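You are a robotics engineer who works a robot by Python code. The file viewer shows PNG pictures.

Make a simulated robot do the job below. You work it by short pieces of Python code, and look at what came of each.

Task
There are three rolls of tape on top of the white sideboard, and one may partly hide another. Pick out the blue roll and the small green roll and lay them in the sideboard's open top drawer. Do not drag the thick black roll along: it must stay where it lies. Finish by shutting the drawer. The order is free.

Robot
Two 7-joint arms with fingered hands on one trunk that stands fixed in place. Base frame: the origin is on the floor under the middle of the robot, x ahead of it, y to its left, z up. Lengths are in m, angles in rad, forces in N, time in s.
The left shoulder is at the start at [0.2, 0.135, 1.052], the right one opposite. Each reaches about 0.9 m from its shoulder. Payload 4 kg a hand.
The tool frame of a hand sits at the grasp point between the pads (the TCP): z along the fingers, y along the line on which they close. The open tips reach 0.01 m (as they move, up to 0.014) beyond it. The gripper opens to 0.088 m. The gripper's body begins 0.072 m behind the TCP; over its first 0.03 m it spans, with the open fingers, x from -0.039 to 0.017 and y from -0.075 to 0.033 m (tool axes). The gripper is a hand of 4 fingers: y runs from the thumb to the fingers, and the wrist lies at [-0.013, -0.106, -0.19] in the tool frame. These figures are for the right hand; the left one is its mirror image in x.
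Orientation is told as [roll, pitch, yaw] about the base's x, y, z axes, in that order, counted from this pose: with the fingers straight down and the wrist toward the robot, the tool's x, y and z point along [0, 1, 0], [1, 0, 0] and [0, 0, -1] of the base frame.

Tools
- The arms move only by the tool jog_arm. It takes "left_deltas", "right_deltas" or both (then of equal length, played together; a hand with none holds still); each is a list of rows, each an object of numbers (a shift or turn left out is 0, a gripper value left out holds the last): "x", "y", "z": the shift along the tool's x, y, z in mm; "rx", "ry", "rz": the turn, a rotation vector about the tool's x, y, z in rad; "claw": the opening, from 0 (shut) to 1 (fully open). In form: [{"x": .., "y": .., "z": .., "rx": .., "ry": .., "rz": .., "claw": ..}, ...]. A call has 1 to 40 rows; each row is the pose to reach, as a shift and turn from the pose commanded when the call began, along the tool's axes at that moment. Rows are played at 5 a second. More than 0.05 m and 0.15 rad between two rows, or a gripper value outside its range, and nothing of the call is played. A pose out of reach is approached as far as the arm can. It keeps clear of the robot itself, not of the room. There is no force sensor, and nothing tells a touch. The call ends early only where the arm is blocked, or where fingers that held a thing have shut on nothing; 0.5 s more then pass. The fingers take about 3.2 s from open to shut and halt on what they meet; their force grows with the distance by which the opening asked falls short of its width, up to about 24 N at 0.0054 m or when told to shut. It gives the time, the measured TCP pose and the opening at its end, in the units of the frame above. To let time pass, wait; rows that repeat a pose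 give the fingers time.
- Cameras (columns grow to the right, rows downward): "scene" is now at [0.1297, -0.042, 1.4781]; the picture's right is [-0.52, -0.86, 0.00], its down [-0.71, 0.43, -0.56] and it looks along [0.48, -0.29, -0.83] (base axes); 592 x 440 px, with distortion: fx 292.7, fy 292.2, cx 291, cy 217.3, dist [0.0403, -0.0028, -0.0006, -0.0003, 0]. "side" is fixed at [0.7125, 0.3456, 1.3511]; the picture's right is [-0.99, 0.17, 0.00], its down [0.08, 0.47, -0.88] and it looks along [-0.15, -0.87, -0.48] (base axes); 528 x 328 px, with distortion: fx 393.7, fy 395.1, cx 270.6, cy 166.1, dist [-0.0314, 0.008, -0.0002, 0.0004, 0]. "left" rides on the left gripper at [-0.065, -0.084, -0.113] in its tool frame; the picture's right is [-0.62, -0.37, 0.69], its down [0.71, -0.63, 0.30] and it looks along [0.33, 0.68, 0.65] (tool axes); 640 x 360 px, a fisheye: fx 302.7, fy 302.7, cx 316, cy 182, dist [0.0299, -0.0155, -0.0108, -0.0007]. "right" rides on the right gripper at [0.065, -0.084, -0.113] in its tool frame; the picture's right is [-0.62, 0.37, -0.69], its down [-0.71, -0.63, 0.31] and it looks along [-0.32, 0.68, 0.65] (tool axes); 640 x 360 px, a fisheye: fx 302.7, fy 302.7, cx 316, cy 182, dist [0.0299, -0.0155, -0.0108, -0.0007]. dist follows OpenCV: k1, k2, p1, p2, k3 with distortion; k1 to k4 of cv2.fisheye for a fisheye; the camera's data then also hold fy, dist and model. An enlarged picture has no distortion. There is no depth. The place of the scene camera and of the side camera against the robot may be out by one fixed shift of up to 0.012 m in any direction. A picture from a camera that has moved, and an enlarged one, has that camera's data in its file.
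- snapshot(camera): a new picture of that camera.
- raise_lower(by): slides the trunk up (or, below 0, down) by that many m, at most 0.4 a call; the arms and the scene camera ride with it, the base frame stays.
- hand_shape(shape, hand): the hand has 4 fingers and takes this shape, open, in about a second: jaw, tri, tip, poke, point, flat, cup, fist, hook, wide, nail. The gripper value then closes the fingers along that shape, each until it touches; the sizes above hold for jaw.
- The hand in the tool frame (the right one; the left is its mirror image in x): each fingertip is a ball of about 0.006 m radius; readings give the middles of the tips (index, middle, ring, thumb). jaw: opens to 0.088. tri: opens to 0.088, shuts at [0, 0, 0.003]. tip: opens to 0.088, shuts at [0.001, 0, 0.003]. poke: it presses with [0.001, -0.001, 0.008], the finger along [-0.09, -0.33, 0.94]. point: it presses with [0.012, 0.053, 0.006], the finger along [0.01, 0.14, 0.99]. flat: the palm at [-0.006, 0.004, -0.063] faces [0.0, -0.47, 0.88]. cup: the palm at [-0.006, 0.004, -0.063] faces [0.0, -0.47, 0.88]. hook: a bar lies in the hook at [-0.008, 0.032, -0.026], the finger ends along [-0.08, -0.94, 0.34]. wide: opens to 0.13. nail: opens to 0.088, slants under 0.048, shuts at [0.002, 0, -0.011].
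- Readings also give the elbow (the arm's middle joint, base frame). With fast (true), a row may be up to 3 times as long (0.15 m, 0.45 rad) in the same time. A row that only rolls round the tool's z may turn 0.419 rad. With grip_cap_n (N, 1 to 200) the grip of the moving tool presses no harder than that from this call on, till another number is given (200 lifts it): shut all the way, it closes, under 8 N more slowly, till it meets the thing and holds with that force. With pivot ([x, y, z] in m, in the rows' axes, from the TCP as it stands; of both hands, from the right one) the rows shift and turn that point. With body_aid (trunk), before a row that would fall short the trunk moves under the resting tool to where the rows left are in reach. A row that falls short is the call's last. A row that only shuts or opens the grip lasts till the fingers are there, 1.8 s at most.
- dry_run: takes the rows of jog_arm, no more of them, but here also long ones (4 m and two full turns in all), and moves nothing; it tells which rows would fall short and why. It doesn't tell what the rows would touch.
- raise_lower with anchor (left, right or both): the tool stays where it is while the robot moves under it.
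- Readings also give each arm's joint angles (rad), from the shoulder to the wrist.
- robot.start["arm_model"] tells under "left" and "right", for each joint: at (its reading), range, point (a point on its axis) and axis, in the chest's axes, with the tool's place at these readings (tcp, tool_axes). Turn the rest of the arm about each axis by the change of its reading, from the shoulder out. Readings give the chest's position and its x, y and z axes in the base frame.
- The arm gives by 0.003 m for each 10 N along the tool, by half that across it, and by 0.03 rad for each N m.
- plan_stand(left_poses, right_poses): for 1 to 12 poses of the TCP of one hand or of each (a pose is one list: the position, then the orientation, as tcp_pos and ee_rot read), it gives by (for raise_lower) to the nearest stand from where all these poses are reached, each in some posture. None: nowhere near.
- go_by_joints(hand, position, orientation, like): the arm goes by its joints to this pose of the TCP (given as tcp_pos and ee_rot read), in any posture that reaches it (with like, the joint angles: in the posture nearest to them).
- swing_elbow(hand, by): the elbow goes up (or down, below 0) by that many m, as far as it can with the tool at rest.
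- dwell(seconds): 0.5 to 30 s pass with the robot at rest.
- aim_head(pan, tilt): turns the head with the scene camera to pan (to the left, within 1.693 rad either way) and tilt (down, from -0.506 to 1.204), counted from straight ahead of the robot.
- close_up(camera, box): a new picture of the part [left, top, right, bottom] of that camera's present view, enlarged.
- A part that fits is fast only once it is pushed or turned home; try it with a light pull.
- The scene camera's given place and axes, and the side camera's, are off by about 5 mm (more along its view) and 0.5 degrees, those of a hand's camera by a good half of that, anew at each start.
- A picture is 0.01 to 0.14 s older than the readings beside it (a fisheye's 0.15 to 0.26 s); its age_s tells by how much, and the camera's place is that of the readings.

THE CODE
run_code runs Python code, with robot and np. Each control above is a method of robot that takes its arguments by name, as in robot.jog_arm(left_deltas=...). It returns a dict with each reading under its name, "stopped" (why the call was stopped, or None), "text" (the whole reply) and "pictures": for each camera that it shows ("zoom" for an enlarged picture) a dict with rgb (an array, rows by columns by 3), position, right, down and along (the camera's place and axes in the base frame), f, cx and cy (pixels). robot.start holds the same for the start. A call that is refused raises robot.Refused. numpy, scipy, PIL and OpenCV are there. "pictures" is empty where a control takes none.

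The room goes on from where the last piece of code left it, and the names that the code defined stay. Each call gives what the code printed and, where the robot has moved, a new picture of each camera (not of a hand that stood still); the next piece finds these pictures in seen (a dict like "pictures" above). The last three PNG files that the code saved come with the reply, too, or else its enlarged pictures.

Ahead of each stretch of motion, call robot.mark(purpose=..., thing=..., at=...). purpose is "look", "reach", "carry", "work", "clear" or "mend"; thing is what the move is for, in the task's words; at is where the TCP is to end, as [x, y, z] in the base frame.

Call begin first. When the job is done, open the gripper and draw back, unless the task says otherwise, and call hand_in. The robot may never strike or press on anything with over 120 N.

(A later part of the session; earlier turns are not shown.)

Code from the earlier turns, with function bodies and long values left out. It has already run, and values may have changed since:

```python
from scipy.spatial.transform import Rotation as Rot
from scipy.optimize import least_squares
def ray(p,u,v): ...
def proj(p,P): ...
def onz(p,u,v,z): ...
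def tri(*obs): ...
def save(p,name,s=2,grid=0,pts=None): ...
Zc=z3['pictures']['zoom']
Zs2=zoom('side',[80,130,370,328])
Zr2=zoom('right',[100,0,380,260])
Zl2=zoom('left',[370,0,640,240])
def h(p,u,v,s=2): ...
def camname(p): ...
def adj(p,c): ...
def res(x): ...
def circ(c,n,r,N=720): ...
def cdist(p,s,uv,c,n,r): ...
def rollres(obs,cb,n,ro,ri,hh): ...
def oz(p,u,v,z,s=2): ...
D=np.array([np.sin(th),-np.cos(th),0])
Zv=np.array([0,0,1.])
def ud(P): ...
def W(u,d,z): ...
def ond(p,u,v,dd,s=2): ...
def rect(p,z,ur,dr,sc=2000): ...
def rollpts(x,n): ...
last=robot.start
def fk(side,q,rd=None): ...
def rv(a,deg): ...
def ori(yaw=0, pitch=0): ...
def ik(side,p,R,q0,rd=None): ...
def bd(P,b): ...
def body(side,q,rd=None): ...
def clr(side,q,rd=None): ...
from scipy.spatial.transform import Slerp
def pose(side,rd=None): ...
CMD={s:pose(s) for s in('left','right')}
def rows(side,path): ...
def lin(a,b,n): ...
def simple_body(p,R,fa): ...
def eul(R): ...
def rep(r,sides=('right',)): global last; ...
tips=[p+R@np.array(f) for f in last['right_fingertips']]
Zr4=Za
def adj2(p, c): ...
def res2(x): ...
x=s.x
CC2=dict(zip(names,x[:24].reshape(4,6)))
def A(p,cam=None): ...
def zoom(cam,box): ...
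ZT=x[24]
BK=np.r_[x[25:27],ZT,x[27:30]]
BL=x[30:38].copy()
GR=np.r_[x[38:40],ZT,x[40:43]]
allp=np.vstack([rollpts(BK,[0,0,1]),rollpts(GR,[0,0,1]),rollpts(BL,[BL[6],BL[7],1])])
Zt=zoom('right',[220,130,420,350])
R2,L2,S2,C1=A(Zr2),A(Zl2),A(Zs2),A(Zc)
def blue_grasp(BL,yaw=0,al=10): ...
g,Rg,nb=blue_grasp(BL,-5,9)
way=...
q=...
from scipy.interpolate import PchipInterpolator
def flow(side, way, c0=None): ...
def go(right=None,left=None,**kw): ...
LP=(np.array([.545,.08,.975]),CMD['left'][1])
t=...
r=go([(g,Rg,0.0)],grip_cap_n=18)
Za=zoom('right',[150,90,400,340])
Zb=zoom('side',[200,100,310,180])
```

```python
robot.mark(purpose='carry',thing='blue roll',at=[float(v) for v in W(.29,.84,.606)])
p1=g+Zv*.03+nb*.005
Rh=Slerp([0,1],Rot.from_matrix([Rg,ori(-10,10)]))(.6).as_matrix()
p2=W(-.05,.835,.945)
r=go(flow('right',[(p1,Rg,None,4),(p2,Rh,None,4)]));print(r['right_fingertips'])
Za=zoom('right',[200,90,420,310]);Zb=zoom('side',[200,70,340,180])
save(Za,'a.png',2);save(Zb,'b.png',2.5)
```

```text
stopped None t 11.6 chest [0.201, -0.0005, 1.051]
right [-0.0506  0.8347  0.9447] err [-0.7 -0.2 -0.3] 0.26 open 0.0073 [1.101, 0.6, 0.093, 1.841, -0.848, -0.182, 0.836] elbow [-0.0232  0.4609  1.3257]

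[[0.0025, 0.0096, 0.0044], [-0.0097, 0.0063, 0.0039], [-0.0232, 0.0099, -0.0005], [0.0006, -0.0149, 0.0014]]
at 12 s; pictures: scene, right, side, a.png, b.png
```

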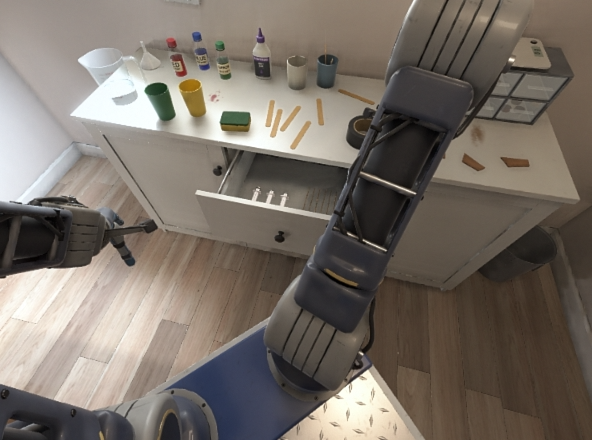

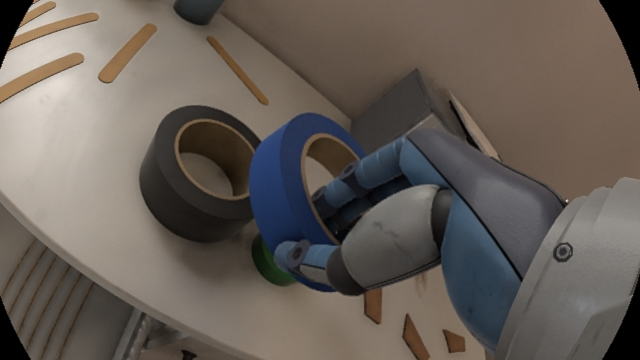

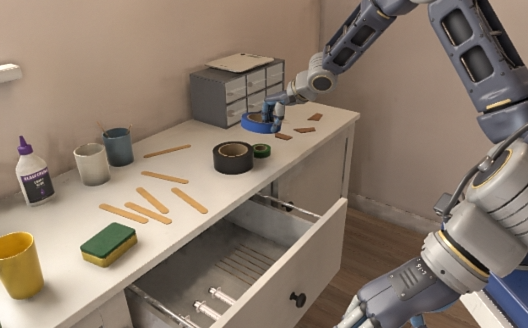

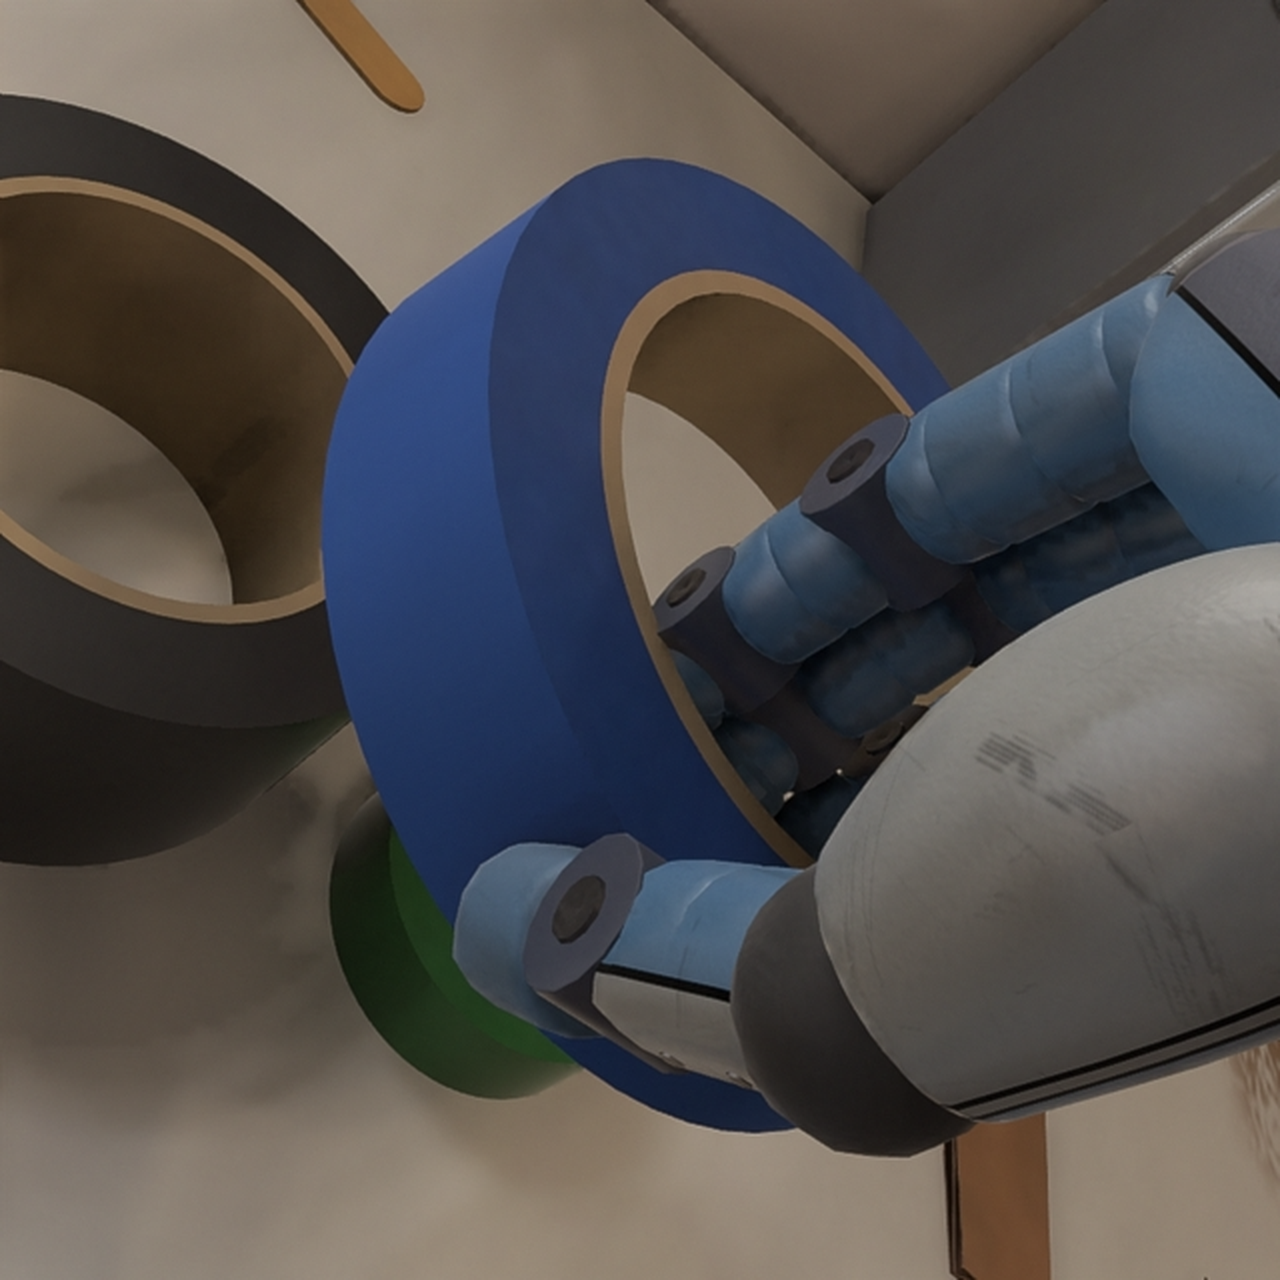

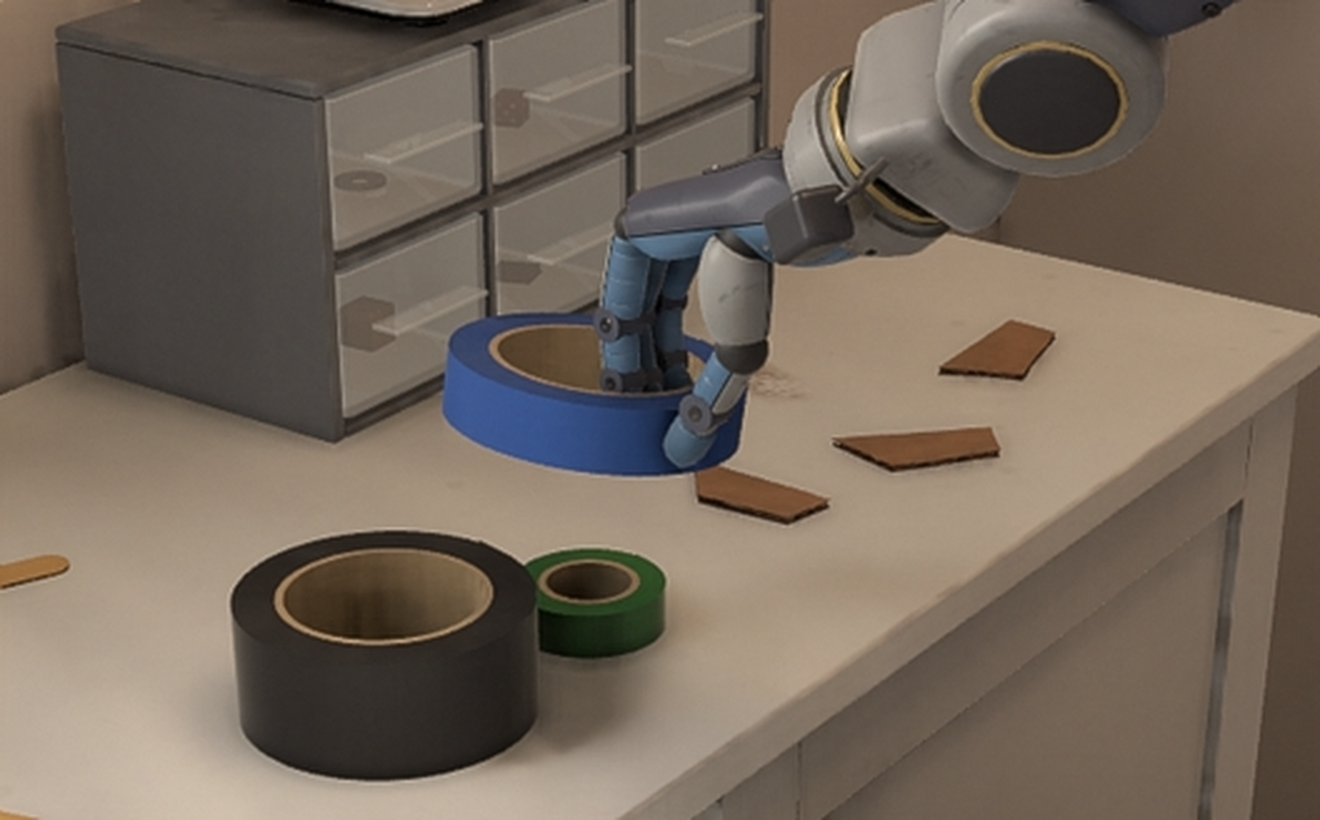

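```python
a_,b_=A(Za),A(Zb)
o=[(a_,2,'to',[(489,390),(505,265),(560,185),(640,157),(740,185),(850,265),(940,378),(500,540)]),(a_,2,'ti',[(600,440),(620,325),(705,269),(810,310),(905,400),(620,570),(690,735),(775,852)]),(a_,2,'bo',[(321,540),(338,410),(385,320),(345,690),(400,838),(450,920),(600,1082),(750,1132)]),
(b_,2.5,'to',[(448,347),(470,323),(540,312),(590,315),(500,381),(600,407)]),(b_,2.5,'ti',[(489,348),(520,328),(570,324),(530,379),(620,396)]),(b_,2.5,'bo',[(444,415),(490,449),(560,468),(630,475),(730,455)])]
p,R=pose('right')
def ff(x): return rollres(o,p+R@x[:3],R@np.array([x[3],x[4],-1]),*BL[3:6])
f=least_squares(ff,[-.008,.04,.023,0,.16],loss='soft_l1',x_scale=.01);print(f.x.round(4),f.fun.mean())
cb_t=f.x[:3];n_t=np.array([f.x[3],f.x[4],-1]);n_t/=np.linalg.norm(n_t)
print('tilt',np.degrees(np.arctan(f.x[3:])),'tcp above bottom',-cb_t@n_t,'tips above bottom',[((np.array(t)-cb_t)@n_t).round(4) for t in last['right_fingertips']])
og=[(a_,2,'bo',[(330,905),(345,835),(355,1000),(420,1072),(500,1099)]),(a_,2,'to',[(389,860),(410,945),(480,1030),(550,1060)]),(b_,2.5,'to',[(540,558),(590,548),(640,557),(666,582),(630,610),(580,615)]),(b_,2.5,'ti',[(538,581),(590,559),(640,581),(590,603)]),(b_,2.5,'bo',[(545,651),(590,658),(640,648),(664,628)])]
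f=least_squares(lambda x:rollres(og,x[:3],[0,0,1],*x[3:]),GR,loss='soft_l1',x_scale=.01);print('green',f.x.round(4),f.fun.mean(),GR.round(4));GR2=f.x
bluepts_t=np.vstack([circ(cb_t,n_t,.056,36),circ(cb_t+n_t*.025,n_t,.056,36)])
boxes={'top':([-.6,.800,.795],[1,1.3,.821]),'front':([-.062,.591,.56],[.463,.611,.797]),'sideL':([.415,.6,.58],[.44,1.1,.765]),'sideR':([-.04,.6,.58],[-.015,1.1,.765]),'syr':([.222,.69,.58],[.378,.816,.612])}
```

```text
[-0.0121  0.0381  0.0228 -0.0014  0.1438] 0.476616964841096
tilt [-0.08184013  8.18454935] tcp above bottom 0.017099188323422405 tips above bottom [np.float64(0.0141), np.float64(0.0141), np.float64(0.019), np.float64(0.0136)]
green [ 0.5665 -0.7097  0.8207  0.0304  0.0203  0.0189] 0.5700805514453939 [ 0.571  -0.7122  0.8205  0.0308  0.0206  0.0193]
at 12 s; pictures: none, as the robot has not moved
```

```python
def body(side,q,rd=None):
    Ps,As,t,R=fk(side,q,rd)
    fa=Ps[4]-Ps[5];fa/=np.linalg.norm(fa);ha=Ps[6]-Ps[5];ha/=np.linalg.norm(ha)
    B=[('wrist',Ps[5],.053)]+[('fore',Ps[5]+fa*s,.045+.1*(s-.05)) for s in np.arange(.05,.3,.02)]+[('hand',Ps[5]+ha*s,.04) for s in(.05,.07,.09)]
    B+=[('cam',t+R@np.array([.069,-.092,-.121]),.022),('knuck',t+R@np.array([-.01,.02,-.062]),.02),('palm',t+R@np.array([-.01,-.015,-.078]),.028),('thumb',t+R@np.array([0,-.04,-.06]),.015),('thumbtip',t+R@np.array([0,-.03,-.005]),.015)]
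    return B
def check(path,obj=None,side='right'):
    q=np.array(last[side+'_joint angles'])
    for p,R,c in path:
        q,e=ik(side,p,R,q);c=clr(side,q);s=''
        if obj is not None:
            P=p+obj@R.T;s=' obj '+' '.join('%s %.3f'%(k,bd(P,boxes[k]).min()) for k in('top','front','syr'))+' zmin %.3f'%P[:,2].min()
        print(ud(p).round(3),q[3:].round(2),*[f"{k} {c[k][0]} {c[k][1]}" for k in('top','front','sideL')],s)
entry=[(W(.21,.672,.80),ori(-10,3)),(W(.215,.705,.752),ori(-10,1)),(W(.23,.745,.70),ori(-8,1)),(W(.27,.79,.655),ori(2,5)),(W(.318,.832,.638),ori(13,11))]
wayA=[(W(.09,.74,.925),ori(-10,8),None,6),(W(.195,.672,.86),ori(-10,5),None,5),(*entry[0],None,3)]
wayB=[(*entry[1],None,3),(*entry[2],None,3),(*entry[3],None,4),(*entry[4],None,4)]
path=flow('right',wayA+wayB+[(W(.326,.841,.608),ori(15,8.2),None,4)])
check(path,bluepts_t);print(robot.dry_run(right_deltas=rows('right',path))['text'])
```

```text
[-0.043  0.83   0.944] [ 1.86 -0.79 -0.19  0.81] top 0.108 thumbtip front 0.224 thumbtip sideL 0.461 cam  obj top 0.099 front 0.239 syr 0.395 zmin 0.920
[-0.024  0.817  0.942] [ 1.93 -0.68 -0.21  0.76] top 0.107 thumbtip front 0.213 thumbtip sideL 0.442 cam  obj top 0.098 front 0.227 syr 0.381 zmin 0.919
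[0.004 0.798 0.939] [ 2.01 -0.53 -0.23  0.69] top 0.107 thumbtip front 0.197 thumbtip sideL 0.416 cam  obj top 0.097 front 0.210 syr 0.362 zmin 0.918
[0.034 0.778 0.935] [ 2.08 -0.38 -0.24  0.63] top 0.111 thumbtip front 0.179 thumbtip sideL 0.386 cam  obj top 0.094 front 0.191 syr 0.343 zmin 0.915
[0.064 0.757 0.93 ] [ 2.15 -0.24 -0.24  0.58] top 0.117 thumbtip front 0.162 thumbtip sideL 0.359 cam  obj top 0.091 front 0.173 syr 0.325 zmin 0.912
[0.09  0.74  0.925] [ 2.19 -0.14 -0.24  0.56] top 0.123 thumbtip front 0.148 thumbtip sideL 0.336 cam  obj top 0.087 front 0.157 syr 0.311 zmin 0.908
[0.114 0.724 0.917] [ 2.23 -0.07 -0.25  0.56] top 0.129 thumbtip front 0.132 thumbtip sideL 0.315 cam  obj top 0.078 front 0.140 syr 0.296 zmin 0.899
[0.14  0.706 0.906] [ 2.26  0.01 -0.25  0.56] top 0.136 thumbtip front 0.113 thumbtip sideL 0.29 thumbtip  obj top 0.066 front 0.120 syr 0.280 zmin 0.887
[0.164 0.69  0.892] [ 2.29  0.08 -0.26  0.58] top 0.143 thumbtip front 0.093 thumbtip sideL 0.263 thumbtip  obj top 0.053 front 0.099 syr 0.262 zmin 0.872
[0.183 0.678 0.876] [ 2.3   0.13 -0.27  0.61] top 0.142 knuck front 0.074 thumbtip sideL 0.238 thumbtip  obj top 0.045 front 0.079 syr 0.245 zmin 0.855
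[0.195 0.672 0.86 ] [ 2.29  0.15 -0.28  0.63] top 0.134 knuck front 0.057 thumbtip sideL 0.221 thumbtip  obj top 0.039 front 0.063 syr 0.227 zmin 0.838
[0.201 0.671 0.841] [ 2.27  0.17 -0.3   0.65] top 0.123 knuck front 0.041 thumbtip sideL 0.208 cam  obj top 0.036 front 0.050 syr 0.207 zmin 0.818
[0.206 0.67  0.82 ] [ 2.25  0.17 -0.32  0.68] top 0.111 knuck front 0.024 thumbtip sideL 0.189 cam  obj top 0.035 front 0.041 syr 0.184 zmin 0.795
[0.21  0.672 0.8  ] [ 2.23  0.18 -0.34  0.69] top 0.101 knuck front 0.017 thumbtip sideL 0.171 cam  obj top 0.034 front 0.042 syr 0.163 zmin 0.774
[0.212 0.68  0.783] [ 2.18  0.17 -0.33  0.71] top 0.088 knuck front 0.024 thumbtip sideL 0.158 cam  obj top 0.029 front 0.049 syr 0.145 zmin 0.756
[0.213 0.692 0.768] [ 2.12  0.16 -0.32  0.71] top 0.072 knuck front 0.035 thumb sideL 0.147 cam  obj top 0.034 front 0.061 syr 0.129 zmin 0.739
[0.215 0.705 0.752] [ 2.06  0.15 -0.31  0.72] top 0.058 knuck front 0.04 thumb sideL 0.135 cam  obj top 0.046 front 0.074 syr 0.112 zmin 0.723
[0.218 0.718 0.734] [ 2.    0.15 -0.31  0.72] top 0.045 knuck front 0.035 hand sideL 0.121 cam  obj top 0.062 front 0.088 syr 0.094 zmin 0.705
[0.223 0.732 0.716] [ 1.92  0.14 -0.3   0.72] top 0.033 knuck front 0.033 cam sideL 0.108 cam  obj top 0.078 front 0.102 syr 0.076 zmin 0.687
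[0.23  0.745 0.7  ] [ 1.85  0.14 -0.29  0.72] top 0.03 knuck front 0.033 cam sideL 0.095 cam  obj top 0.093 front 0.115 syr 0.062 zmin 0.671
[0.239 0.756 0.686] [ 1.79  0.14 -0.28  0.72] top 0.033 knuck front 0.031 wrist sideL 0.083 cam  obj top 0.105 front 0.127 syr 0.050 zmin 0.658
[0.249 0.768 0.674] [ 1.72  0.12 -0.3   0.71] top 0.04 palm front 0.022 wrist sideL 0.072 cam  obj top 0.116 front 0.139 syr 0.040 zmin 0.647
[0.259 0.779 0.663] [ 1.67  0.11 -0.32  0.69] top 0.041 palm front 0.016 wrist sideL 0.064 cam  obj top 0.125 front 0.151 syr 0.031 zmin 0.638
[0.27  0.79  0.655] [ 1.61  0.09 -0.34  0.68] top 0.036 hand front 0.016 wrist sideL 0.058 cam  obj top 0.132 front 0.163 syr 0.024 zmin 0.633
[0.283 0.802 0.65 ] [ 1.55  0.07 -0.35  0.67] top 0.03 hand front 0.019 wrist sideL 0.051 cam  obj top 0.137 front 0.177 syr 0.020 zmin 0.630
[0.298 0.815 0.646] [ 1.49  0.05 -0.37  0.65] top 0.025 hand front 0.024 wrist sideL 0.043 cam  obj top 0.140 front 0.190 syr 0.017 zmin 0.629
[0.31  0.826 0.643] [ 1.43  0.03 -0.39  0.64] top 0.023 hand front 0.029 wrist sideL 0.037 cam  obj top 0.141 front 0.201 syr 0.013 zmin 0.625
[0.318 0.832 0.638] [ 1.38  0.02 -0.39  0.63] top 0.023 hand front 0.034 fore sideL 0.033 cam  obj top 0.144 front 0.207 syr 0.009 zmin 0.620
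[0.321 0.835 0.63 ] [ 1.34 -0.   -0.38  0.63] top 0.024 hand front 0.034 fore sideL 0.032 cam  obj top 0.153 front 0.211 syr 0.007 zmin 0.613
[0.324 0.838 0.62 ] [ 1.29 -0.03 -0.35  0.63] top 0.027 hand front 0.034 fore sideL 0.03 cam  obj top 0.165 front 0.214 syr 0.010 zmin 0.603
[0.325 0.84  0.612] [ 1.25 -0.05 -0.32  0.63] top 0.029 hand front 0.034 fore sideL 0.029 cam  obj top 0.175 front 0.216 syr 0.011 zmin 0.594
[0.326 0.841 0.608] [ 1.23 -0.06 -0.31  0.63] top 0.03 hand front 0.034 fore sideL 0.028 cam  obj top 0.179 front 0.217 syr 0.012 zmin 0.591
every row is in reach
right fingertips at the last pose, as now bent (base frame): [[0.836, -0.365, 0.605], [0.828, -0.374, 0.605], [0.823, -0.388, 0.61], [0.814, -0.355, 0.604]]
at 12 s; pictures: scene, side
```

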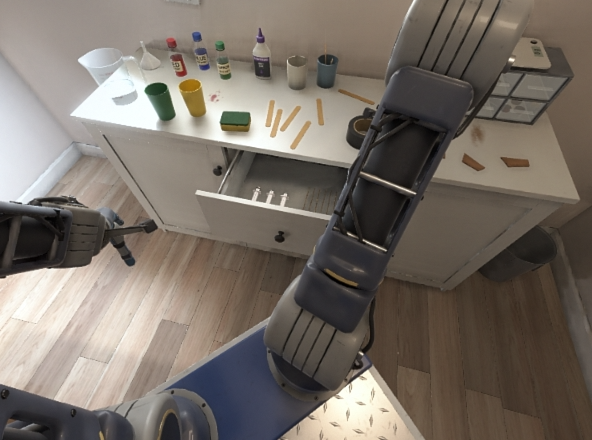

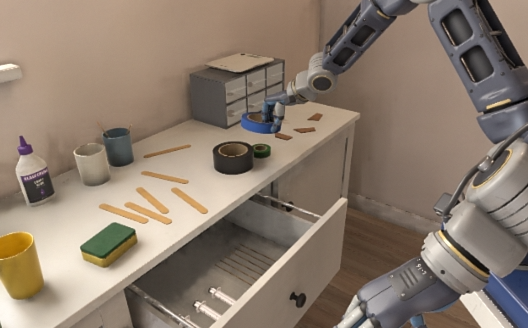

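```python
entry[0]=(W(.21,.675,.80),ori(-10,3));entry[3]=(W(.27,.797,.655),ori(2,5))
wayA=[(W(.09,.74,.925),ori(-10,8),None,6),(W(.195,.675,.86),ori(-10,5),None,5),(*entry[0],None,3),(*entry[1],None,3),(W(.222,.73,.72),ori(-9,1),None,3)]
r=go(flow('right',wayA));print(r['right_fingertips'])
Zb=zoom('side',[130,110,400,328]);Za=zoom('right',[40,0,400,360])
save(Za,'a.png',1.5);save(Zb,'b.png',2.5)
```

```text
stopped None t 15.9 chest [0.2014, -0.0001, 1.0509]
right [0.2209 0.7297 0.7209] err [-1.  -0.6  0.9] 0.16 open 0.0071 [-0.07, 1.096, -0.506, 1.946, 0.152, -0.311, 0.712] elbow [0.2874 0.4726 1.1885]

[[0.0032, 0.0091, 0.003], [-0.009, 0.0057, 0.0025], [-0.0235, 0.0113, 0.0004], [-0.0004, -0.0164, 0.0029]]
at 16 s; pictures: scene, right, side, a.png, b.png
```

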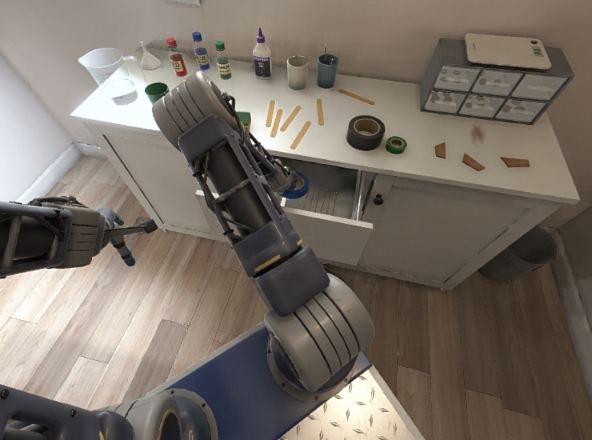

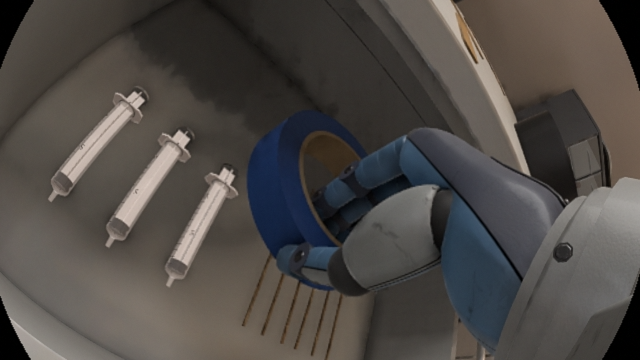

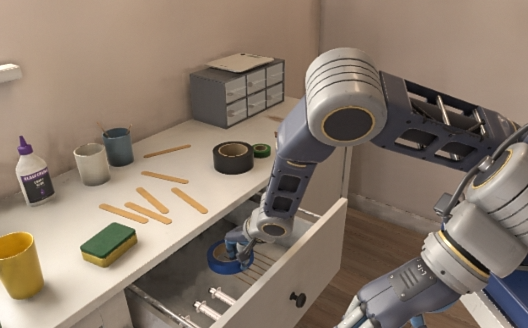

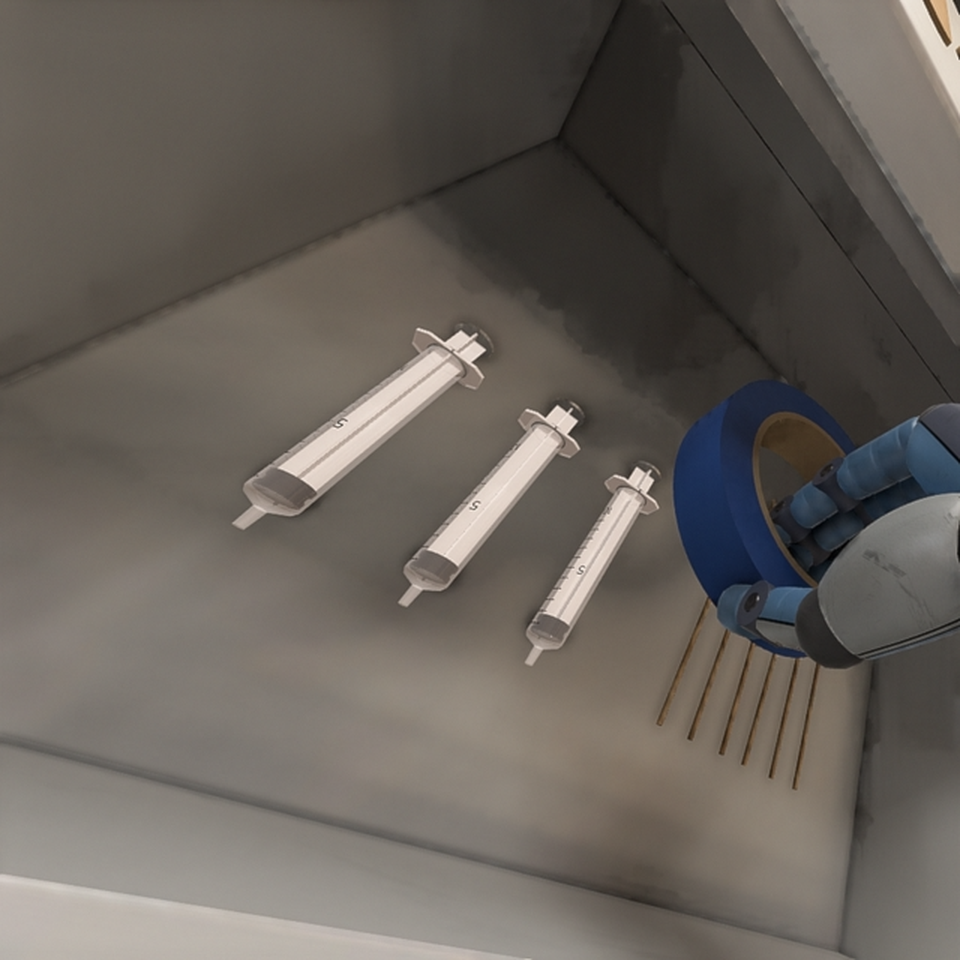

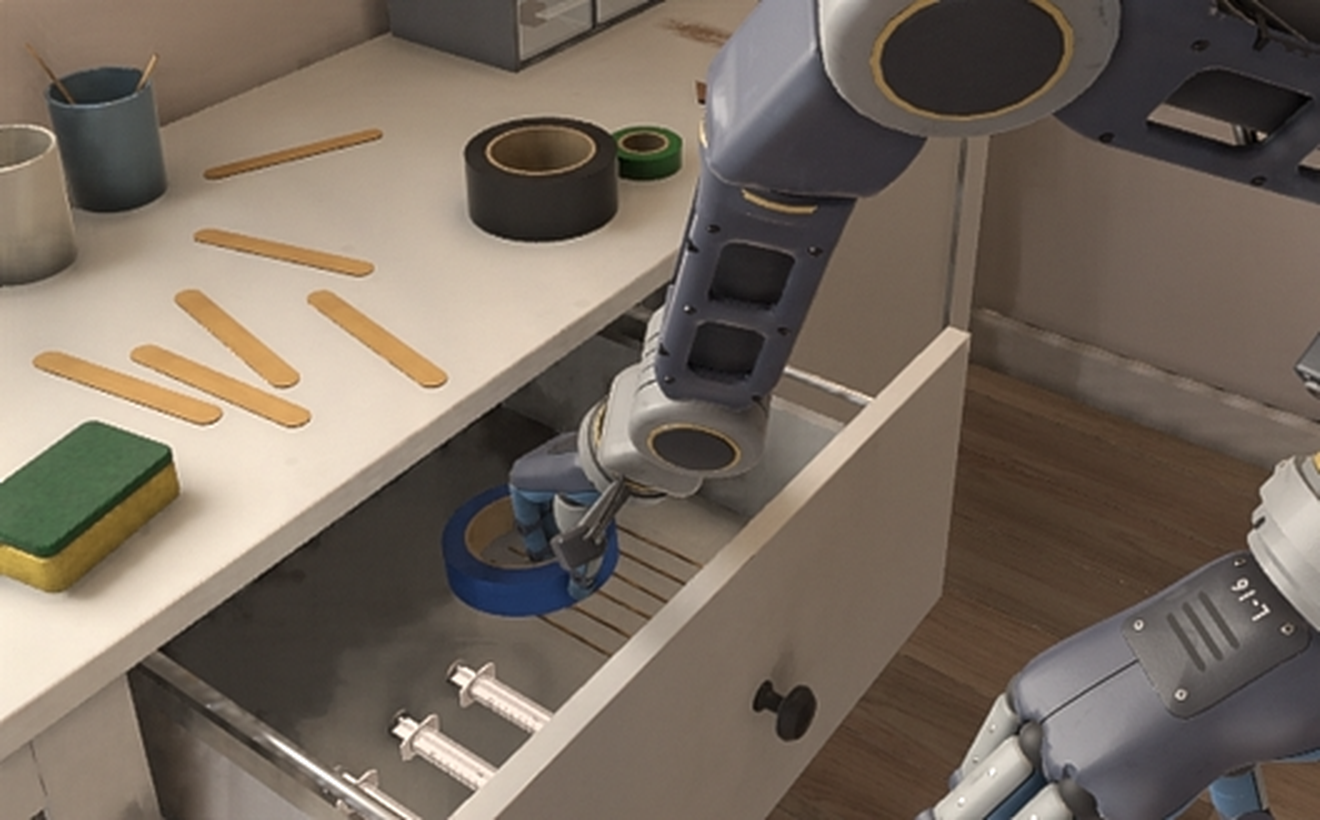

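```python
Zd1=Za;a_=A(Za);b_=A(Zb)
for nm,(u,v),(u2,v2) in[('sk1 near',(659,725),(496,756)),('sk6 near',(795,789),(505,931)),('sy1 tip',(237,526),(483,489)),('sy2 tip',(402,605),(486,562)),('sy3 tip',(528,665),(490,637)),('sy1 end',(475,338),(666,546)),('sy2 end',(569,412),(672,610)),('sy3 end',(647,470),(680,679))]:
    X,e=tri(h(a_,u,v,1.5),h(R2,u2,v2));print(nm,ud(X),e)
for nm,u,v in[('back L',559,138),('side L',0,383),('back',780,380),('front',0,741),('frontR',840,952)]: print(nm,ud(oz(a_,u,v,.591,1.5)))
Ze=zoom('right',[310,0,560,200]);e_=A(Ze)
L=[W(u,.801,.8205) for u in np.arange(0,.45,.02)]+[W(u,.801,.797) for u in np.arange(0,.45,.02)]+[W(u,.83,.77) for u in np.arange(0,.45,.01)]
save(Ze,'a.png',1.5,pts=proj(e_,L))
p,R=pose('right');Zf=zoom('right',[200,90,420,310]);save(Zf,'b.png',1.5,pts=proj(A(Zf),p+bluepts_t@R.T))
Zg=zoom('scene',[335,100,425,168]);save(Zg,'c.png',2,pts=proj(A(Zg),np.vstack([rollpts(BK,Zv),rollpts(GR2,Zv)])))
```

```text
sk1 near [0.163  0.6954 0.5882] [0.0024, 0.0024]
sk6 near [0.0505 0.696  0.5876] [0.0031, 0.0031]
sy1 tip [0.3523 0.6933 0.5941] [0.0016, 0.0016]
sy2 tip [0.2968 0.6931 0.5939] [0.0019, 0.0019]
sy3 tip [0.2417 0.693  0.5948] [0.0022, 0.0022]
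sy1 end [0.3527 0.8163 0.5967] [0.0003, 0.0003]
sy2 end [0.297  0.8149 0.5983] [0.0004, 0.0004]
sy3 end [0.2424 0.8171 0.5967] [0.0011, 0.0011]
back L [0.4198 1.0028 0.591 ]
side L [0.418  0.7023 0.591 ]
back [0.1791 0.9978 0.591 ]
front [0.3471 0.6278 0.591 ]
frontR [-0.0132  0.6304  0.591 ]
at 16 s; pictures: a.png, b.png, c.png
```

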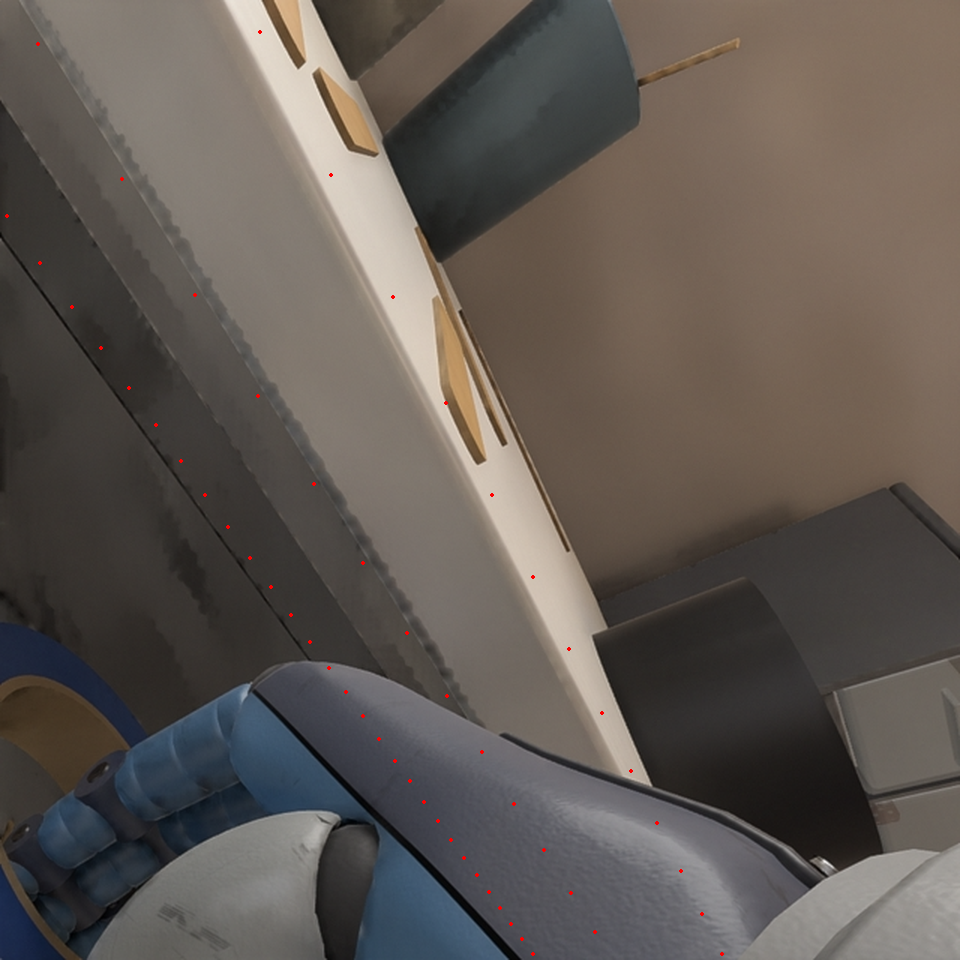

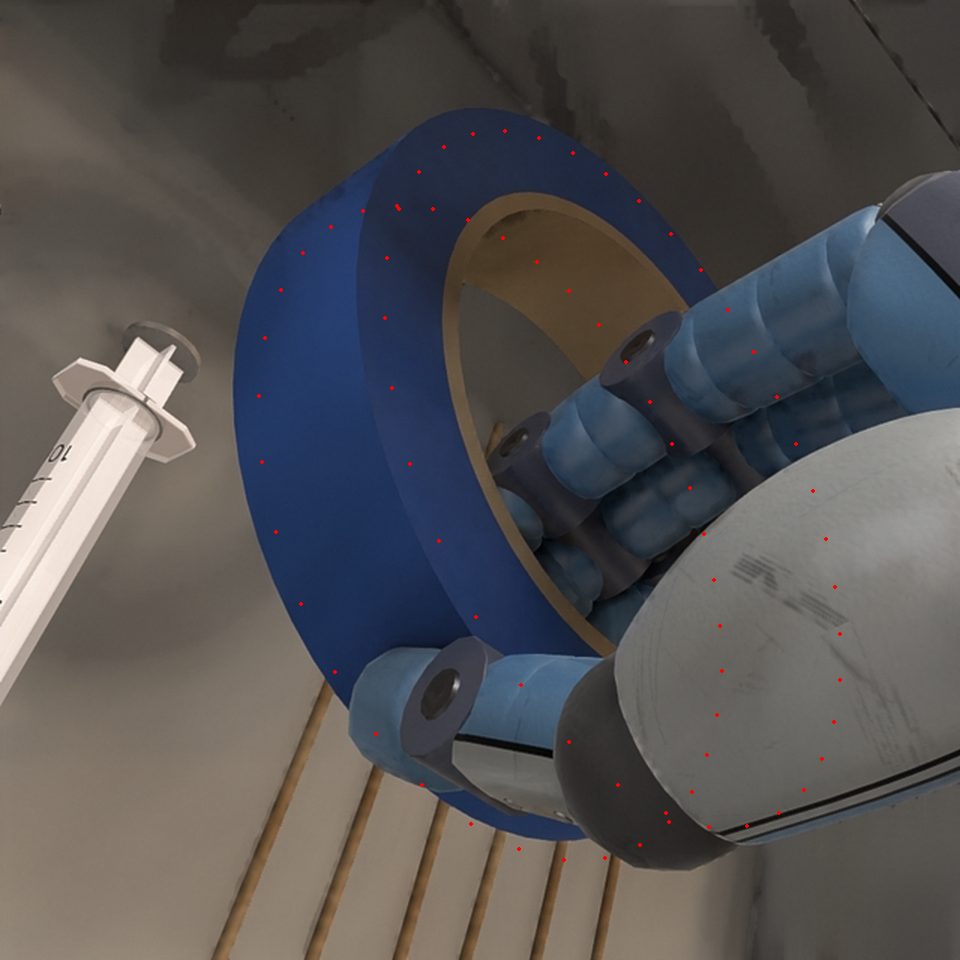

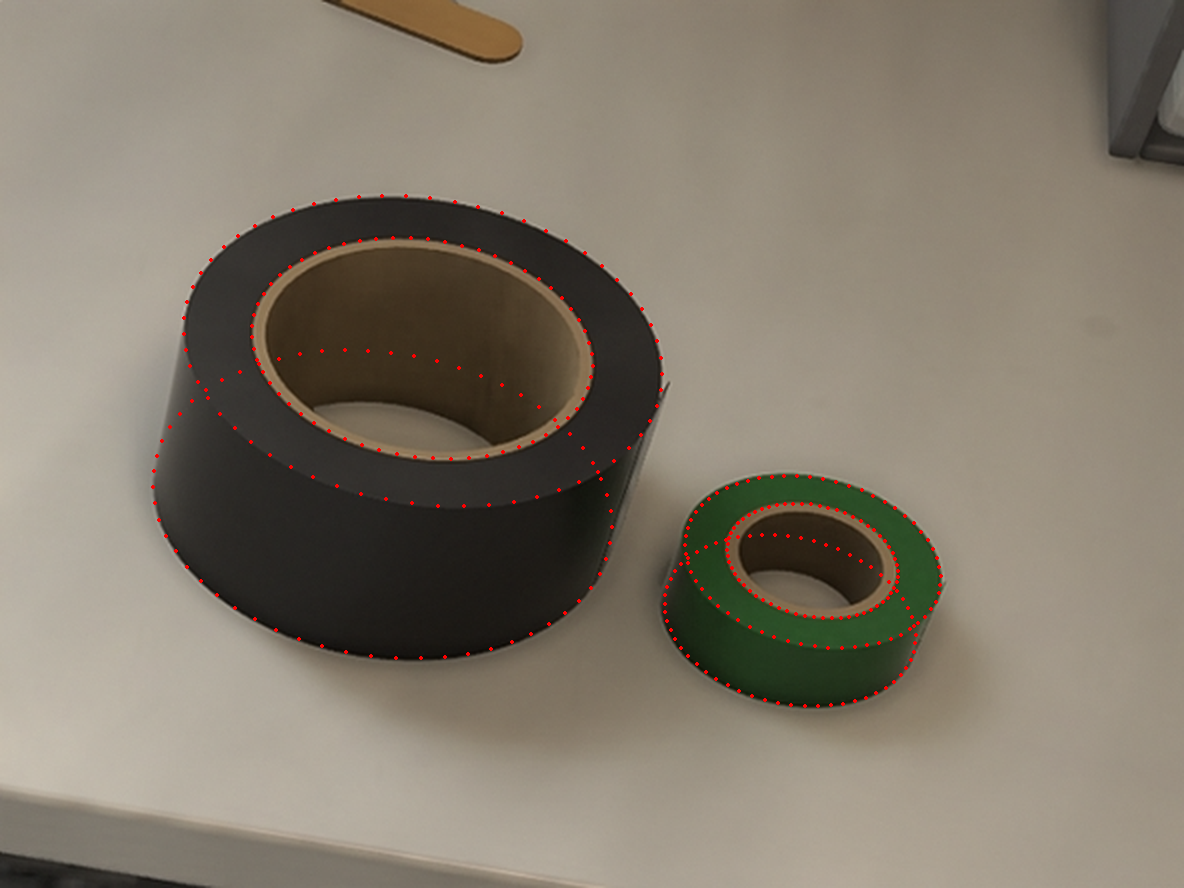

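```python
p,R=pose('right');print(R.T@(Zf['position']-p),R.T@Zf['right'],R.T@Zf['along'])
print('rail',ond(e_,60,180,.831,1.5),ond(e_,370,660,.831,1.5))
boxes['rail']=([-.1,.828,.772],[.5,.86,.8])
def check(path,obj=None,side='right'):
    q=np.array(last[side+'_joint angles']);m=1
    for p,R,c in path:
        q,e=ik(side,p,R,q);c=clr(side,q);s=''
        if obj is not None:
            P=p+obj@R.T;s=' obj '+' '.join('%s %.3f'%(k,bd(P,boxes[k]).min()) for k in('top','front','syr'))+' zmin %.3f'%P[:,2].min()
        ks=('top','rail','front','sideL');m=min(m,*[c[k][0] for k in ks])
        print(ud(p).round(3),q[3:].round(2),*[f"{k} {c[k][0]} {c[k][1]}" for k in ks],s)
    return m
path=flow('right',[(W(.235,.757,.69),ori(-7,1.5),None,3),(*entry[3],None,3),(*entry[4],None,4),(W(.327,.843,.622),ori(15,9.5),None,3)])
if check(path,bluepts_t)>.015:
    r=go(path);print(r['right_fingertips'])
    Zb=zoom('side',[110,200,310,328]);Za=zoom('right',[120,60,420,360])
    save(Za,'a.png',2);save(Zb,'b.png',2.5)
```

```text
[ 0.06669039 -0.0848796  -0.11145315] [-0.61754222  0.36759124 -0.69540551] [-0.32714396  0.68405561  0.65198384]
rail [0.3072 0.831  0.7814] [0.1761 0.831  0.7795]
[0.224 0.735 0.715] [ 1.91  0.15 -0.3   0.71] top 0.031 knuck rail 0.056 knuck front 0.033 cam sideL 0.107 cam  obj top 0.079 front 0.105 syr 0.075 zmin 0.686
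[0.228 0.746 0.703] [ 1.86  0.15 -0.29  0.71] top 0.028 knuck rail 0.046 knuck front 0.034 cam sideL 0.097 cam  obj top 0.090 front 0.116 syr 0.065 zmin 0.674
[0.235 0.757 0.69 ] [ 1.79  0.14 -0.28  0.71] top 0.03 knuck rail 0.037 knuck front 0.034 wrist sideL 0.087 cam  obj top 0.101 front 0.127 syr 0.054 zmin 0.662
[0.245 0.769 0.678] [ 1.73  0.13 -0.29  0.7 ] top 0.036 knuck rail 0.033 knuck front 0.026 wrist sideL 0.076 cam  obj top 0.112 front 0.140 syr 0.044 zmin 0.651
[0.258 0.784 0.664] [ 1.65  0.11 -0.3   0.68] top 0.037 hand rail 0.033 knuck front 0.021 wrist sideL 0.065 cam  obj top 0.123 front 0.156 syr 0.033 zmin 0.640
[0.27  0.797 0.655] [ 1.58  0.09 -0.32  0.67] top 0.03 hand rail 0.036 knuck front 0.022 wrist sideL 0.058 cam  obj top 0.132 front 0.170 syr 0.025 zmin 0.633
[0.283 0.808 0.65 ] [ 1.53  0.07 -0.34  0.65] top 0.025 hand rail 0.035 palm front 0.024 wrist sideL 0.051 cam  obj top 0.137 front 0.183 syr 0.020 zmin 0.630
[0.297 0.818 0.646] [ 1.48  0.05 -0.37  0.64] top 0.023 hand rail 0.034 palm front 0.026 wrist sideL 0.044 cam  obj top 0.141 front 0.193 syr 0.016 zmin 0.628
[0.31  0.826 0.642] [ 1.43  0.04 -0.39  0.63] top 0.023 hand rail 0.034 hand front 0.03 wrist sideL 0.037 cam  obj top 0.141 front 0.201 syr 0.013 zmin 0.624
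[0.318 0.832 0.638] [ 1.39  0.02 -0.4   0.62] top 0.023 hand rail 0.03 hand front 0.034 fore sideL 0.033 cam  obj top 0.144 front 0.207 syr 0.009 zmin 0.620
[0.322 0.837 0.632] [ 1.34 -0.   -0.37  0.62] top 0.022 hand rail 0.028 hand front 0.036 fore sideL 0.031 cam  obj top 0.151 front 0.213 syr 0.009 zmin 0.614
[0.326 0.841 0.625] [ 1.29 -0.03 -0.35  0.62] top 0.022 hand rail 0.026 hand front 0.038 fore sideL 0.029 cam  obj top 0.159 front 0.217 syr 0.013 zmin 0.608
[0.327 0.843 0.622] [ 1.27 -0.04 -0.33  0.62] top 0.023 hand rail 0.025 hand front 0.039 fore sideL 0.028 cam  obj top 0.163 front 0.219 syr 0.014 zmin 0.605
stopped None t 19.0 chest [0.2009, 0.0002, 1.0499]
right [0.3277 0.8425 0.6242] err [0.1 0.8 2.2] 0.15 open 0.0073 [0.068, 1.478, -0.424, 1.281, -0.056, -0.337, 0.63] elbow [0.271  0.5217 1.0487]

[[0.0028, 0.0079, 0.0029], [-0.0087, 0.0076, 0.0023], [-0.0235, 0.0113, 0.0004], [-0.0011, -0.0145, 0.0028]]
at 19 s; pictures: scene, right, side, a.png, b.png
```

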